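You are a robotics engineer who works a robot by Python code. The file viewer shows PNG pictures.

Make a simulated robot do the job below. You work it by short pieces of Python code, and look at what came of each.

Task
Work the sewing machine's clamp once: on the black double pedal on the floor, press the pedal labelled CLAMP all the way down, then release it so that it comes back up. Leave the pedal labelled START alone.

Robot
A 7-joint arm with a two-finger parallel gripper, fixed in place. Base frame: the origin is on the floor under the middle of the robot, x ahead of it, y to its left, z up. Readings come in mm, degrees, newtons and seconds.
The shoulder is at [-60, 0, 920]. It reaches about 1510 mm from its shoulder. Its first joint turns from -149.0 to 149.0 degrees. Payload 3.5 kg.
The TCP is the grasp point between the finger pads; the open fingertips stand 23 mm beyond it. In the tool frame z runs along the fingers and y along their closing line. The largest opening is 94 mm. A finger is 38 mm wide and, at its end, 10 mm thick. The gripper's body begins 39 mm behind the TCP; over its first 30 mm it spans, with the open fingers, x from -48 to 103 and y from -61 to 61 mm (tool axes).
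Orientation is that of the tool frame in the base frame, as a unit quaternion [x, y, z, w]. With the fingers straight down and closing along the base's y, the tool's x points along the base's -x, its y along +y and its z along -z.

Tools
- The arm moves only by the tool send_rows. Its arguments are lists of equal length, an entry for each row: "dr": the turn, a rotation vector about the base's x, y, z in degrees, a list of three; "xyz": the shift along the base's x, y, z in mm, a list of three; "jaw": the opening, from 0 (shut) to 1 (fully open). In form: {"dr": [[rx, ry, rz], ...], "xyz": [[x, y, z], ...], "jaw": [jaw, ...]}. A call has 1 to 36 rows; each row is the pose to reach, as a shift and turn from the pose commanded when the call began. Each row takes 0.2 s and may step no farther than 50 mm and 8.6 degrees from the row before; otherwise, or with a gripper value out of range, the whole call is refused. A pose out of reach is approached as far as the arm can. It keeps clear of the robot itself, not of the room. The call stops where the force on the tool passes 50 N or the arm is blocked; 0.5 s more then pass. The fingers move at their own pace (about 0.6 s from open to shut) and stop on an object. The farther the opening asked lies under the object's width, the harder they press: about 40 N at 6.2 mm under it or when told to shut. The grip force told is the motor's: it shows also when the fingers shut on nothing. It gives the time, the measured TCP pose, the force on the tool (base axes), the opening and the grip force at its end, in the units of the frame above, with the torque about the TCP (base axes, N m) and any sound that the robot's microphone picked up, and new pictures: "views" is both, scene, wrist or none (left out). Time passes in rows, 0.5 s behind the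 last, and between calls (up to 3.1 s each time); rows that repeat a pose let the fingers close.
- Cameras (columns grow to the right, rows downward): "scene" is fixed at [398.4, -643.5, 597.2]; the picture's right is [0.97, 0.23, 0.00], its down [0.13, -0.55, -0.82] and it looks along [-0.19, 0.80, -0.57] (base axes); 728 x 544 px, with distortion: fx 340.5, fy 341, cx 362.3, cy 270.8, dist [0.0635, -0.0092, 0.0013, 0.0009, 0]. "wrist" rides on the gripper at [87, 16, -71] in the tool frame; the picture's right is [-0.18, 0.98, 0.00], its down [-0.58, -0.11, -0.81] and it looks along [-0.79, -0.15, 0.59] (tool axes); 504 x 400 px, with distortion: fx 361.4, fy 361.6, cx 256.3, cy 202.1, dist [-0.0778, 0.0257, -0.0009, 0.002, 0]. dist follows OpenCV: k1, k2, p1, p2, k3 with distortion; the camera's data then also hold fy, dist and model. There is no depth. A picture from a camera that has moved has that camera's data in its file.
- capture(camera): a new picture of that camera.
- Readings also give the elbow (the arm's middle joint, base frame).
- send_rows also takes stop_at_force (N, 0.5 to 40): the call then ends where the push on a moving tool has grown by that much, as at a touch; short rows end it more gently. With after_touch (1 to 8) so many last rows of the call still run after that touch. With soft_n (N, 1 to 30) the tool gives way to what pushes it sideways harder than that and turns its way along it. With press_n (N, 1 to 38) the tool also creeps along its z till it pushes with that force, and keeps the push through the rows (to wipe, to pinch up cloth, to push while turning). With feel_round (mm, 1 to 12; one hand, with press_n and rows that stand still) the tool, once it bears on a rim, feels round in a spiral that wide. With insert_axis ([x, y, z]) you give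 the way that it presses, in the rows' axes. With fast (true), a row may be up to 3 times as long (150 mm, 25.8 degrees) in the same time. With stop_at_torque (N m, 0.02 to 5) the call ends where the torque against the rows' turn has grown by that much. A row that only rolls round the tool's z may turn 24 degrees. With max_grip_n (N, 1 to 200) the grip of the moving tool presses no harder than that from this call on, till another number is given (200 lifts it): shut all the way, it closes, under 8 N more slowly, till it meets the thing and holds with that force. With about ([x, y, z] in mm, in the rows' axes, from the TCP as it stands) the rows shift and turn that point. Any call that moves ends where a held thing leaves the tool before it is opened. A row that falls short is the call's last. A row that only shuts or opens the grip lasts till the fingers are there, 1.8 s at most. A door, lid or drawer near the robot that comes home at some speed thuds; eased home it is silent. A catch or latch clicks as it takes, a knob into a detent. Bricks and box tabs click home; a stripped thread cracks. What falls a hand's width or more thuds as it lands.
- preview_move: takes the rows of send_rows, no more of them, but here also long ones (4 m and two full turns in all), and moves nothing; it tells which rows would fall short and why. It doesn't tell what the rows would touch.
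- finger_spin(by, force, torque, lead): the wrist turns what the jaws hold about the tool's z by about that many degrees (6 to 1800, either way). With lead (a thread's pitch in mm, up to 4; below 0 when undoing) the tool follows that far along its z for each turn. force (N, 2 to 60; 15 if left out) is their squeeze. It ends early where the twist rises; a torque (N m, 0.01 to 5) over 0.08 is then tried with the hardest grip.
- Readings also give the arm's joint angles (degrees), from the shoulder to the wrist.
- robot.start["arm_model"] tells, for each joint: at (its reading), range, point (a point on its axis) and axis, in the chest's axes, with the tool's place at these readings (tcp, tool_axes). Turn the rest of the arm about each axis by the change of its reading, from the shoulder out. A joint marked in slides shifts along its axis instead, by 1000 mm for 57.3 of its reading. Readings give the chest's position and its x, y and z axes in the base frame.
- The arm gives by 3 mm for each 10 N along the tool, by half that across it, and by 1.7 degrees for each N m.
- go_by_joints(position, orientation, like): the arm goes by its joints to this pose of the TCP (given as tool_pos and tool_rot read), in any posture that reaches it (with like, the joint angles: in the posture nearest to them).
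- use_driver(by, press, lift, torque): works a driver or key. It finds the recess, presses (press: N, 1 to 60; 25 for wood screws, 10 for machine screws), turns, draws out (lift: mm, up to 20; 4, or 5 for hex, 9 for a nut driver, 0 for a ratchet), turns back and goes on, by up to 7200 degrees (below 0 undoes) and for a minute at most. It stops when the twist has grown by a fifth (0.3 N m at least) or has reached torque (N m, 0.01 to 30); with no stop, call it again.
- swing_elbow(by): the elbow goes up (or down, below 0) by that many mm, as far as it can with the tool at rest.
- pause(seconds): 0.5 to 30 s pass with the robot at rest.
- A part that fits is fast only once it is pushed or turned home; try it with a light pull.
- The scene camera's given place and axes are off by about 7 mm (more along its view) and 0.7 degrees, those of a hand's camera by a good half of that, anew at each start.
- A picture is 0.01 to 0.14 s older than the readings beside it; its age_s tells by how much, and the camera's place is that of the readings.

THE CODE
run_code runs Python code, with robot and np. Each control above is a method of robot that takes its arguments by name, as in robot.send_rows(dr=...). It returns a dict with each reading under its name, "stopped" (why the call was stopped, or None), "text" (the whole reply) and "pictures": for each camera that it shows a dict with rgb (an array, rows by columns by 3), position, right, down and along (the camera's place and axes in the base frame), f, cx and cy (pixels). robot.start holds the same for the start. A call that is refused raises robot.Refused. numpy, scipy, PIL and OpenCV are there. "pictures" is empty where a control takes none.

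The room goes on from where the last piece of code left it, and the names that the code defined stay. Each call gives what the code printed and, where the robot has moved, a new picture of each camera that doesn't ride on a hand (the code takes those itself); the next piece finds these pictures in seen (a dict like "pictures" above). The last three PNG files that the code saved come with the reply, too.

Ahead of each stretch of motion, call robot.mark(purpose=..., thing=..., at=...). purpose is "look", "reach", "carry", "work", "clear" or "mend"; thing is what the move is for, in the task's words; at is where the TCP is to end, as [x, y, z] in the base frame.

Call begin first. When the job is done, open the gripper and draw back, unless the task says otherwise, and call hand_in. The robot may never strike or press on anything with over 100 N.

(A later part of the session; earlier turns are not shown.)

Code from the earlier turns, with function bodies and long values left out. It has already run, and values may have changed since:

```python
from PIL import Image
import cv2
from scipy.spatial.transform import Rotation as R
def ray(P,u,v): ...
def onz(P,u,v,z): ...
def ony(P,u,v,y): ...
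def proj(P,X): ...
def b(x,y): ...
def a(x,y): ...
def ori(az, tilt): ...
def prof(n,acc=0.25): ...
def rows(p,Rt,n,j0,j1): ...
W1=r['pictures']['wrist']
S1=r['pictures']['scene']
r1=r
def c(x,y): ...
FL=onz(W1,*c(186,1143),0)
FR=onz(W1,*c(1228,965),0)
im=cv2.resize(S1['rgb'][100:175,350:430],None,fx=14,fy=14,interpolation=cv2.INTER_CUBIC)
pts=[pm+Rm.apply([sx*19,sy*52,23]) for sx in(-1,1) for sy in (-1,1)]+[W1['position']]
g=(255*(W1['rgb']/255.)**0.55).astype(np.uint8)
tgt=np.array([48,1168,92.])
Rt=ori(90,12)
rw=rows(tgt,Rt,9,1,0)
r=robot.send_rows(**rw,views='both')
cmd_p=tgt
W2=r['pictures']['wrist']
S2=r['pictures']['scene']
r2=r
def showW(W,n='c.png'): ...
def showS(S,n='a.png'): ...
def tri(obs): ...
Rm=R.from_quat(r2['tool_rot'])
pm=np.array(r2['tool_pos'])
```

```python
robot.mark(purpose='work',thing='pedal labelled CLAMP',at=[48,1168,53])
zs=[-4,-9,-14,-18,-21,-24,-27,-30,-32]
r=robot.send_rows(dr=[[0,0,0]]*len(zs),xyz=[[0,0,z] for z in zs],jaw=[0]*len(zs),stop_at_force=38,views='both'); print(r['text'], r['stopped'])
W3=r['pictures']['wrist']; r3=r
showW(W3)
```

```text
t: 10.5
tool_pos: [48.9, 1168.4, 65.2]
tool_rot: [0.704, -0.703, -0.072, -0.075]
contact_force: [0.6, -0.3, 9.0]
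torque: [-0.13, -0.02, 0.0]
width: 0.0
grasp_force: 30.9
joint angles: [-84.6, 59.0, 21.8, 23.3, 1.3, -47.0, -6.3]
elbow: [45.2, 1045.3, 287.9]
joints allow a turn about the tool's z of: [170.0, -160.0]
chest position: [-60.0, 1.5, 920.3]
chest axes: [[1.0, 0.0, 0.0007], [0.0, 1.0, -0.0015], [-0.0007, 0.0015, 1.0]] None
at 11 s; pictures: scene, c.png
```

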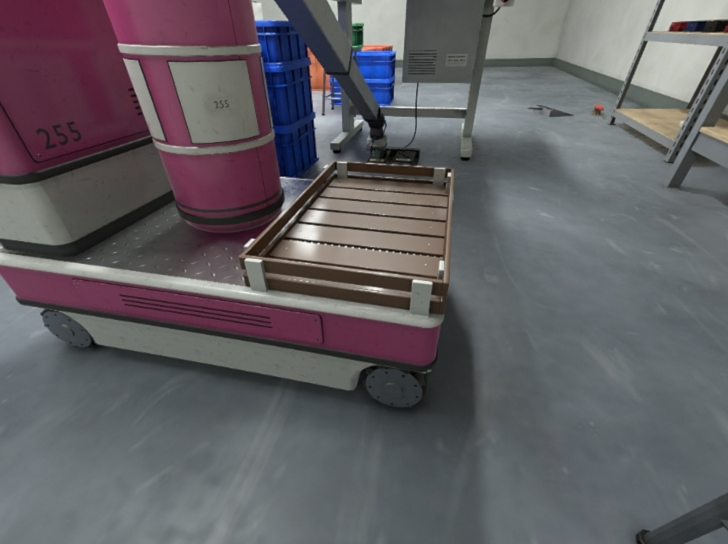

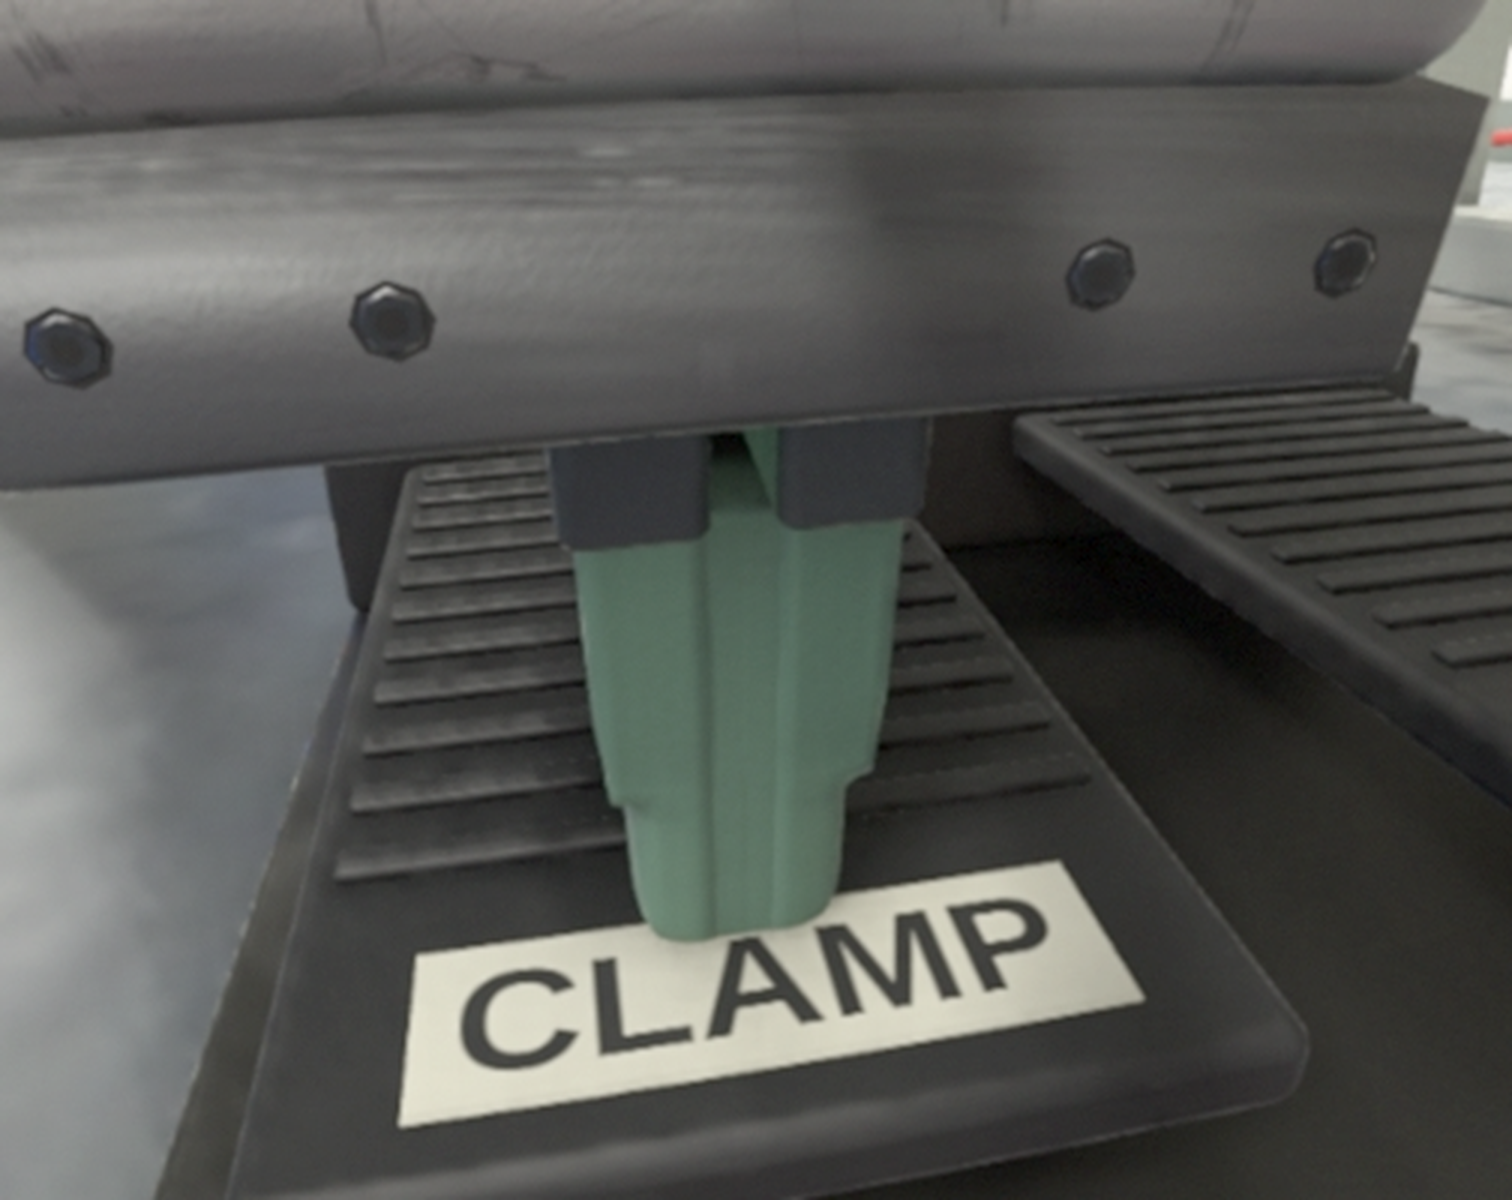

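```python
robot.mark(purpose='work',thing='pedal labelled CLAMP',at=[48,1168,51])
zs=[-2.*k for k in range(1,15)]
r=robot.send_rows(dr=[[0,0,0]]*len(zs),xyz=[[0,0,z] for z in zs],jaw=[0]*len(zs),stop_at_force=22,views='both'); print(r['text'], r['stopped'])
W4=r['pictures']['wrist']; r4=r
showW(W4); showS(r['pictures']['scene'])
```

```text
t: 13.4
tool_pos: [48.7, 1169.7, 58.6]
tool_rot: [0.704, -0.703, -0.072, -0.074]
contact_force: [-0.5, -0.6, 12.5]
torque: [-0.16, -0.04, 0.02]
width: 0.0
grasp_force: 31.1
joint angles: [-84.6, 58.8, 22.2, 23.1, 1.3, -47.0, -6.3]
elbow: [39.3, 1046.7, 283.3]
joints allow a turn about the tool's z of: [170.0, -160.0]
chest position: [-60.0, 1.4, 920.3]
chest axes: [[1.0, 0.0, 0.0007], [0.0, 1.0, -0.0014], [-0.0007, 0.0014, 1.0]]
heard: click
stopped in row 12: the force on the tool changed by as much as was asked; the commanded pose now lies on the row's line, as far along as the tool got stopped in row 12: the force on the tool changed by as much as was asked; the commanded pose now lies on the row's line, as far along as the tool got
at 13 s; pictures: scene, c.png, a.png
```

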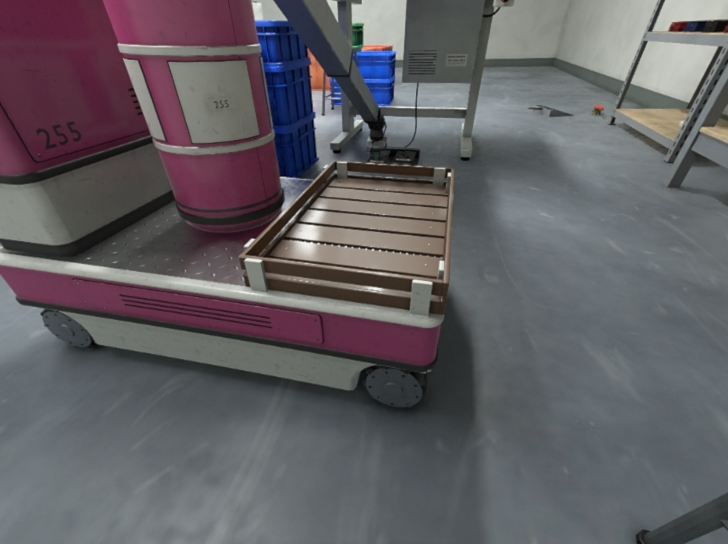

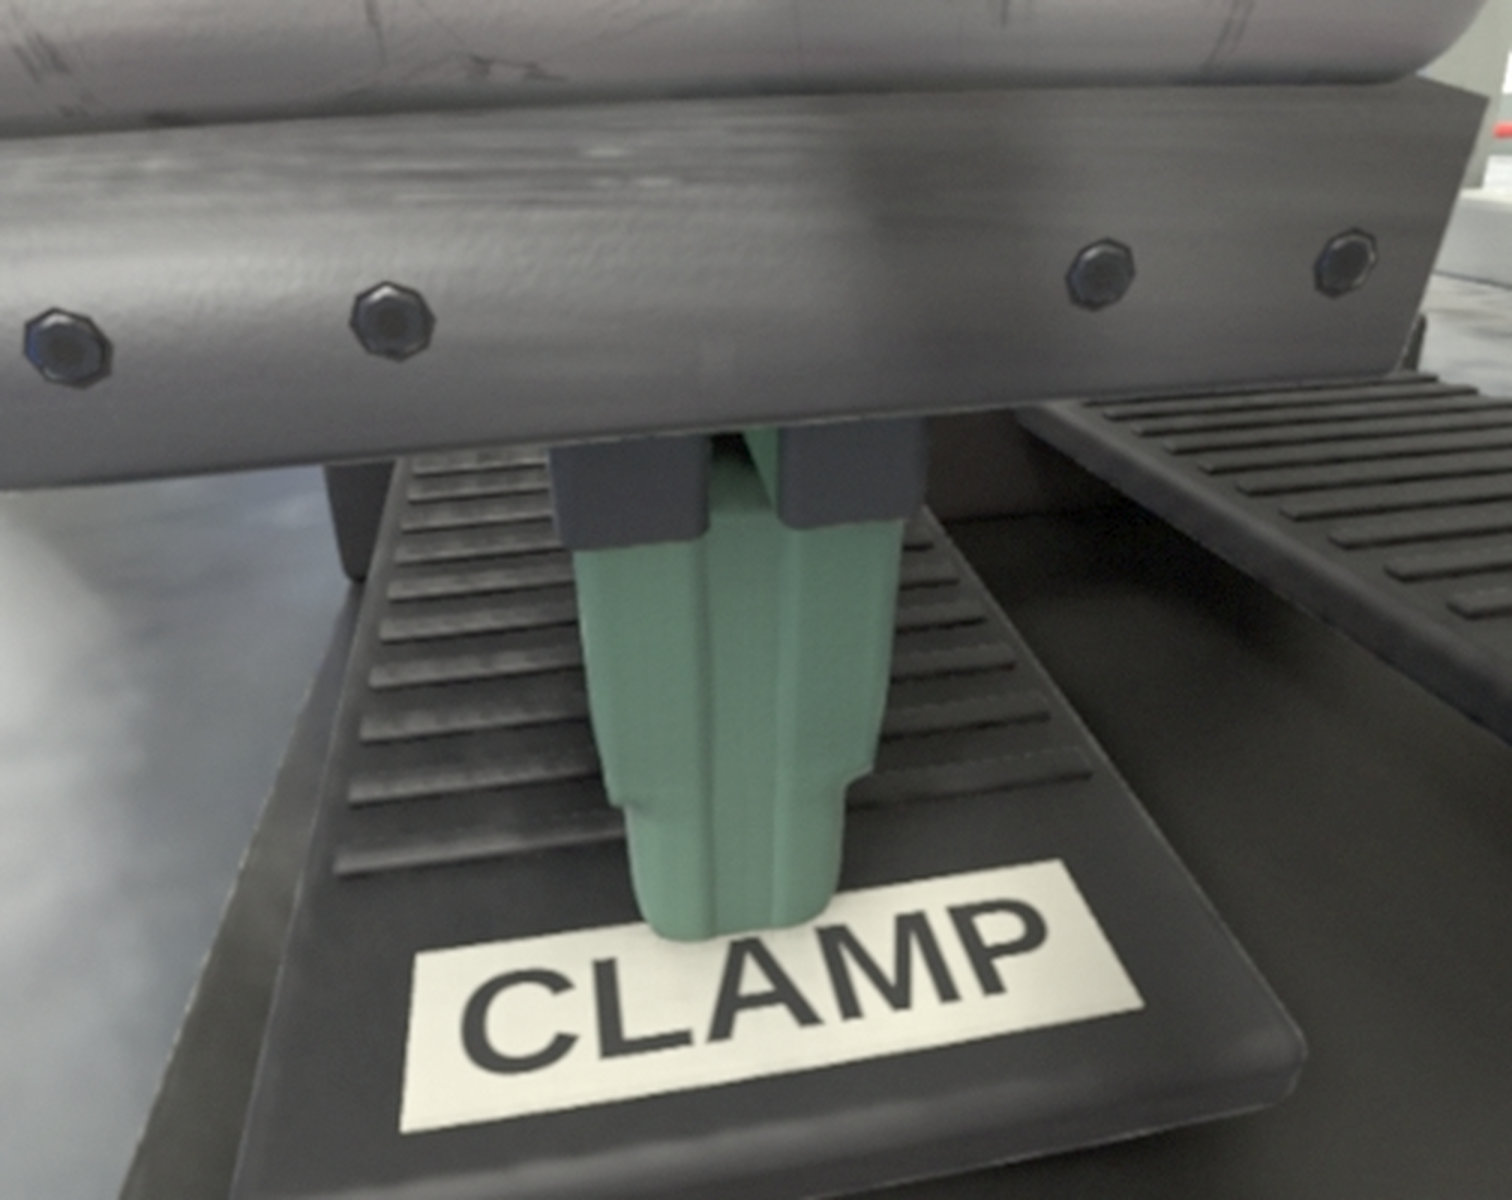

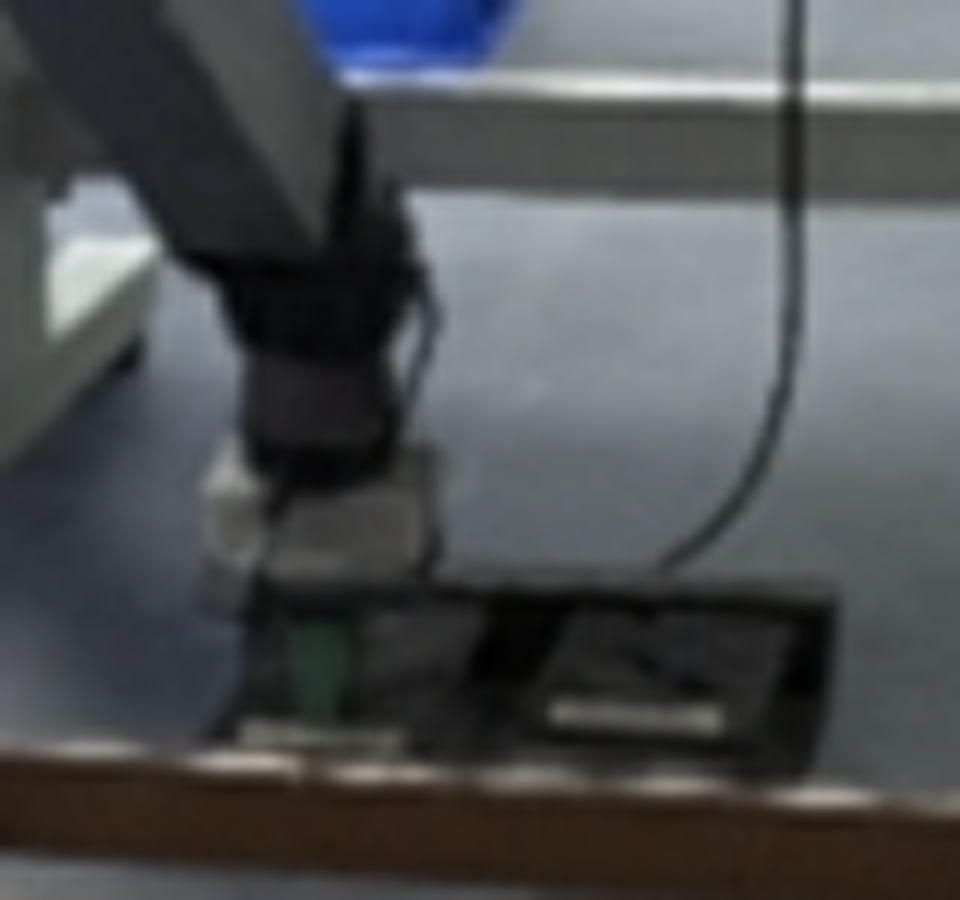

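```python
path=[[0,0,6],[0,0,16],[0,0,30],[0,-3,48],[2,-14,68],[8,-34,87],[17,-61,102],[27,-91,113],[36,-119,120],[43,-140,124],[46,-150,125]]
jaw=[0,0,0,0,0.1,0.3,0.5,0.7,0.9,1,1]
robot.mark(purpose='clear',thing='pedal labelled CLAMP',at=[95,1019,180])
r=robot.send_rows(dr=[[0,0,0]]*len(path),xyz=path,jaw=jaw,views='both'); print(r['text'])
W5=r['pictures']['wrist']
g=(255*(W5['rgb']/255.)**0.7).astype(np.uint8)
im=np.array(Image.fromarray(g).rotate(180).resize((1512,1200),Image.LANCZOS))
pts=[onz(W1,*c(*p),46) for p in [(298,920),(587,880),(583,836),(313,870),(856,843),(1106,803)]]+[FL,FR]
for u,v in proj(W5,pts): cv2.circle(im,(int((503.5-u)*3),int((399.5-v)*3)),4,(255,0,0),-1)
Image.fromarray(im).save('c.png'); showS(r['pictures']['scene'])
```

```text
t: 16.0
tool_pos: [94.7, 1017.0, 178.7]
tool_rot: [0.703, -0.703, -0.074, -0.076]
contact_force: [0.3, -0.3, 0.1]
torque: [-0.03, 0.0, -0.01]
width: 94.0
grasp_force: 0.0
joint angles: [-81.1, 60.1, 16.9, 17.7, 2.3, -48.0, -10.3]
elbow: [81.8, 897.1, 398.6]
joints allow a turn about the tool's z of: [180.0, -160.0]
chest position: [-60.0, 1.8, 920.2]
chest axes: [[1.0, 0.0, 0.0006], [0.0, 1.0, -0.0018], [-0.0006, 0.0018, 1.0]]
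at 16 s; pictures: scene, c.png, a.png
```

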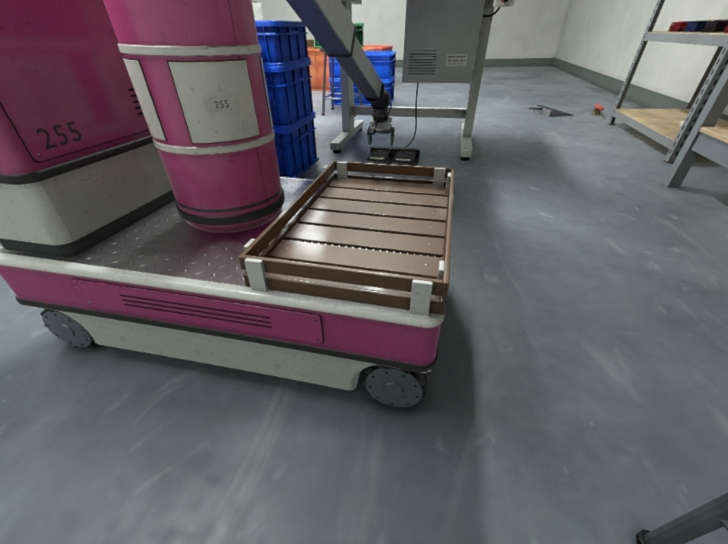

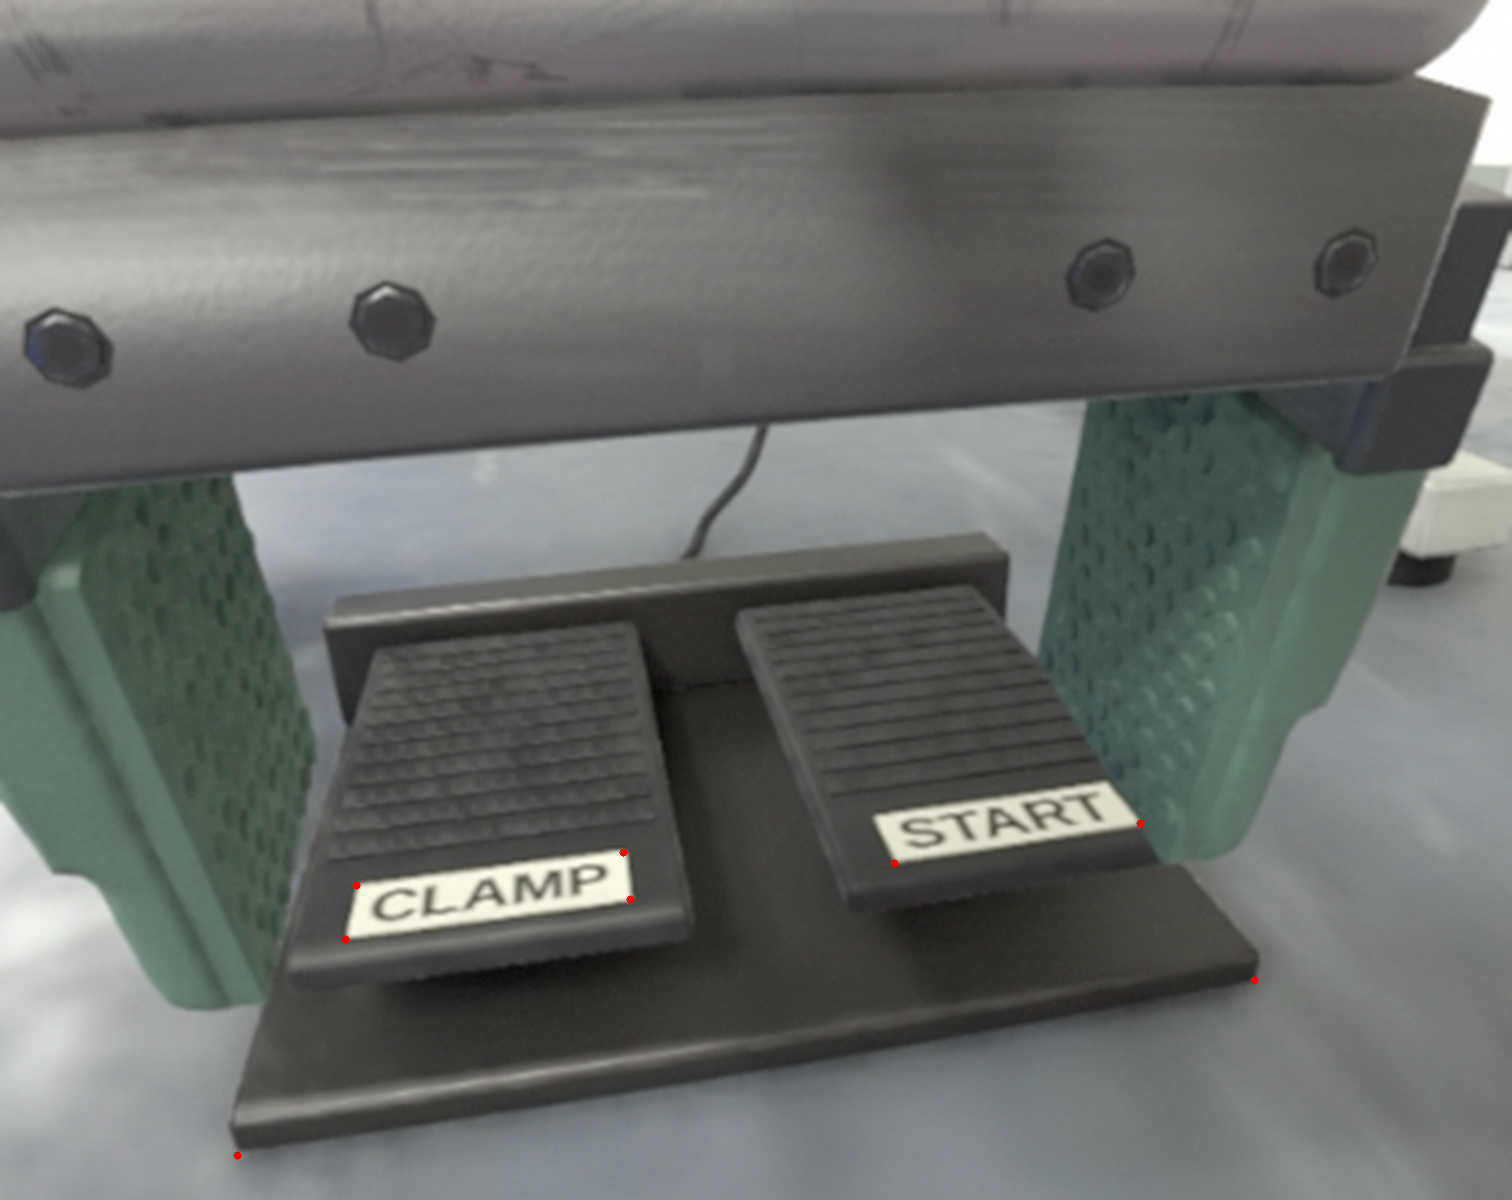

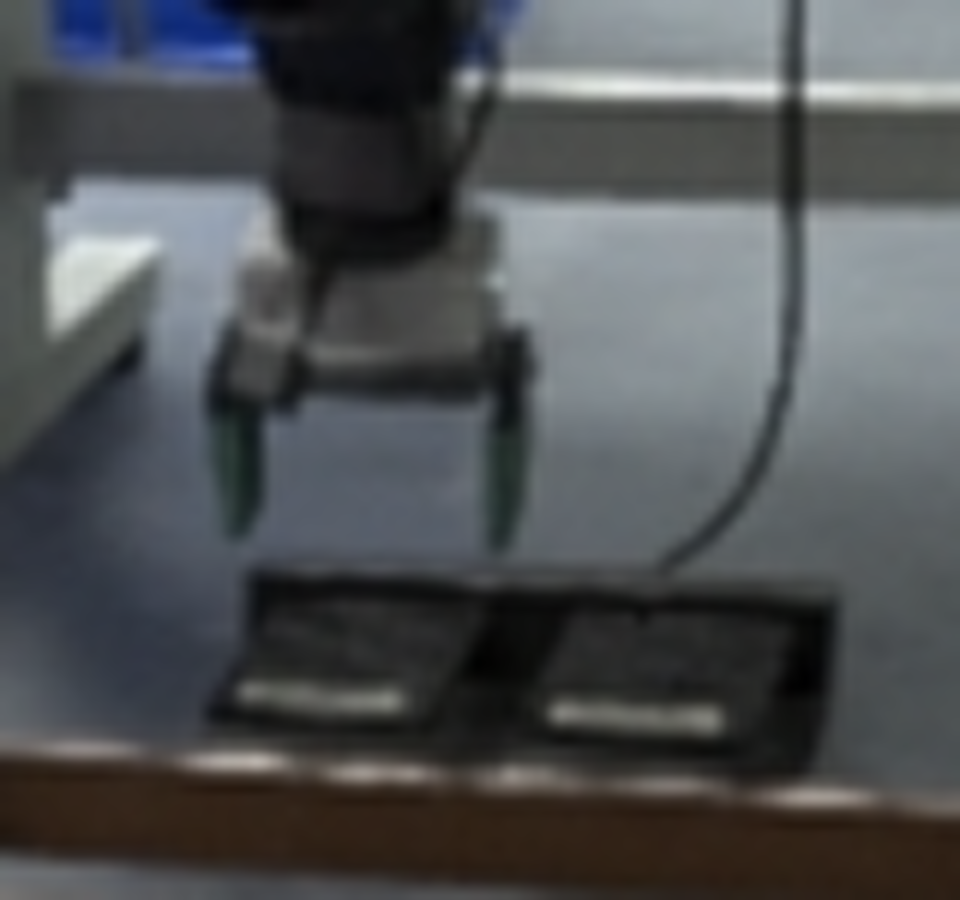

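Request:
hand_in()

```text
Handed in.
```

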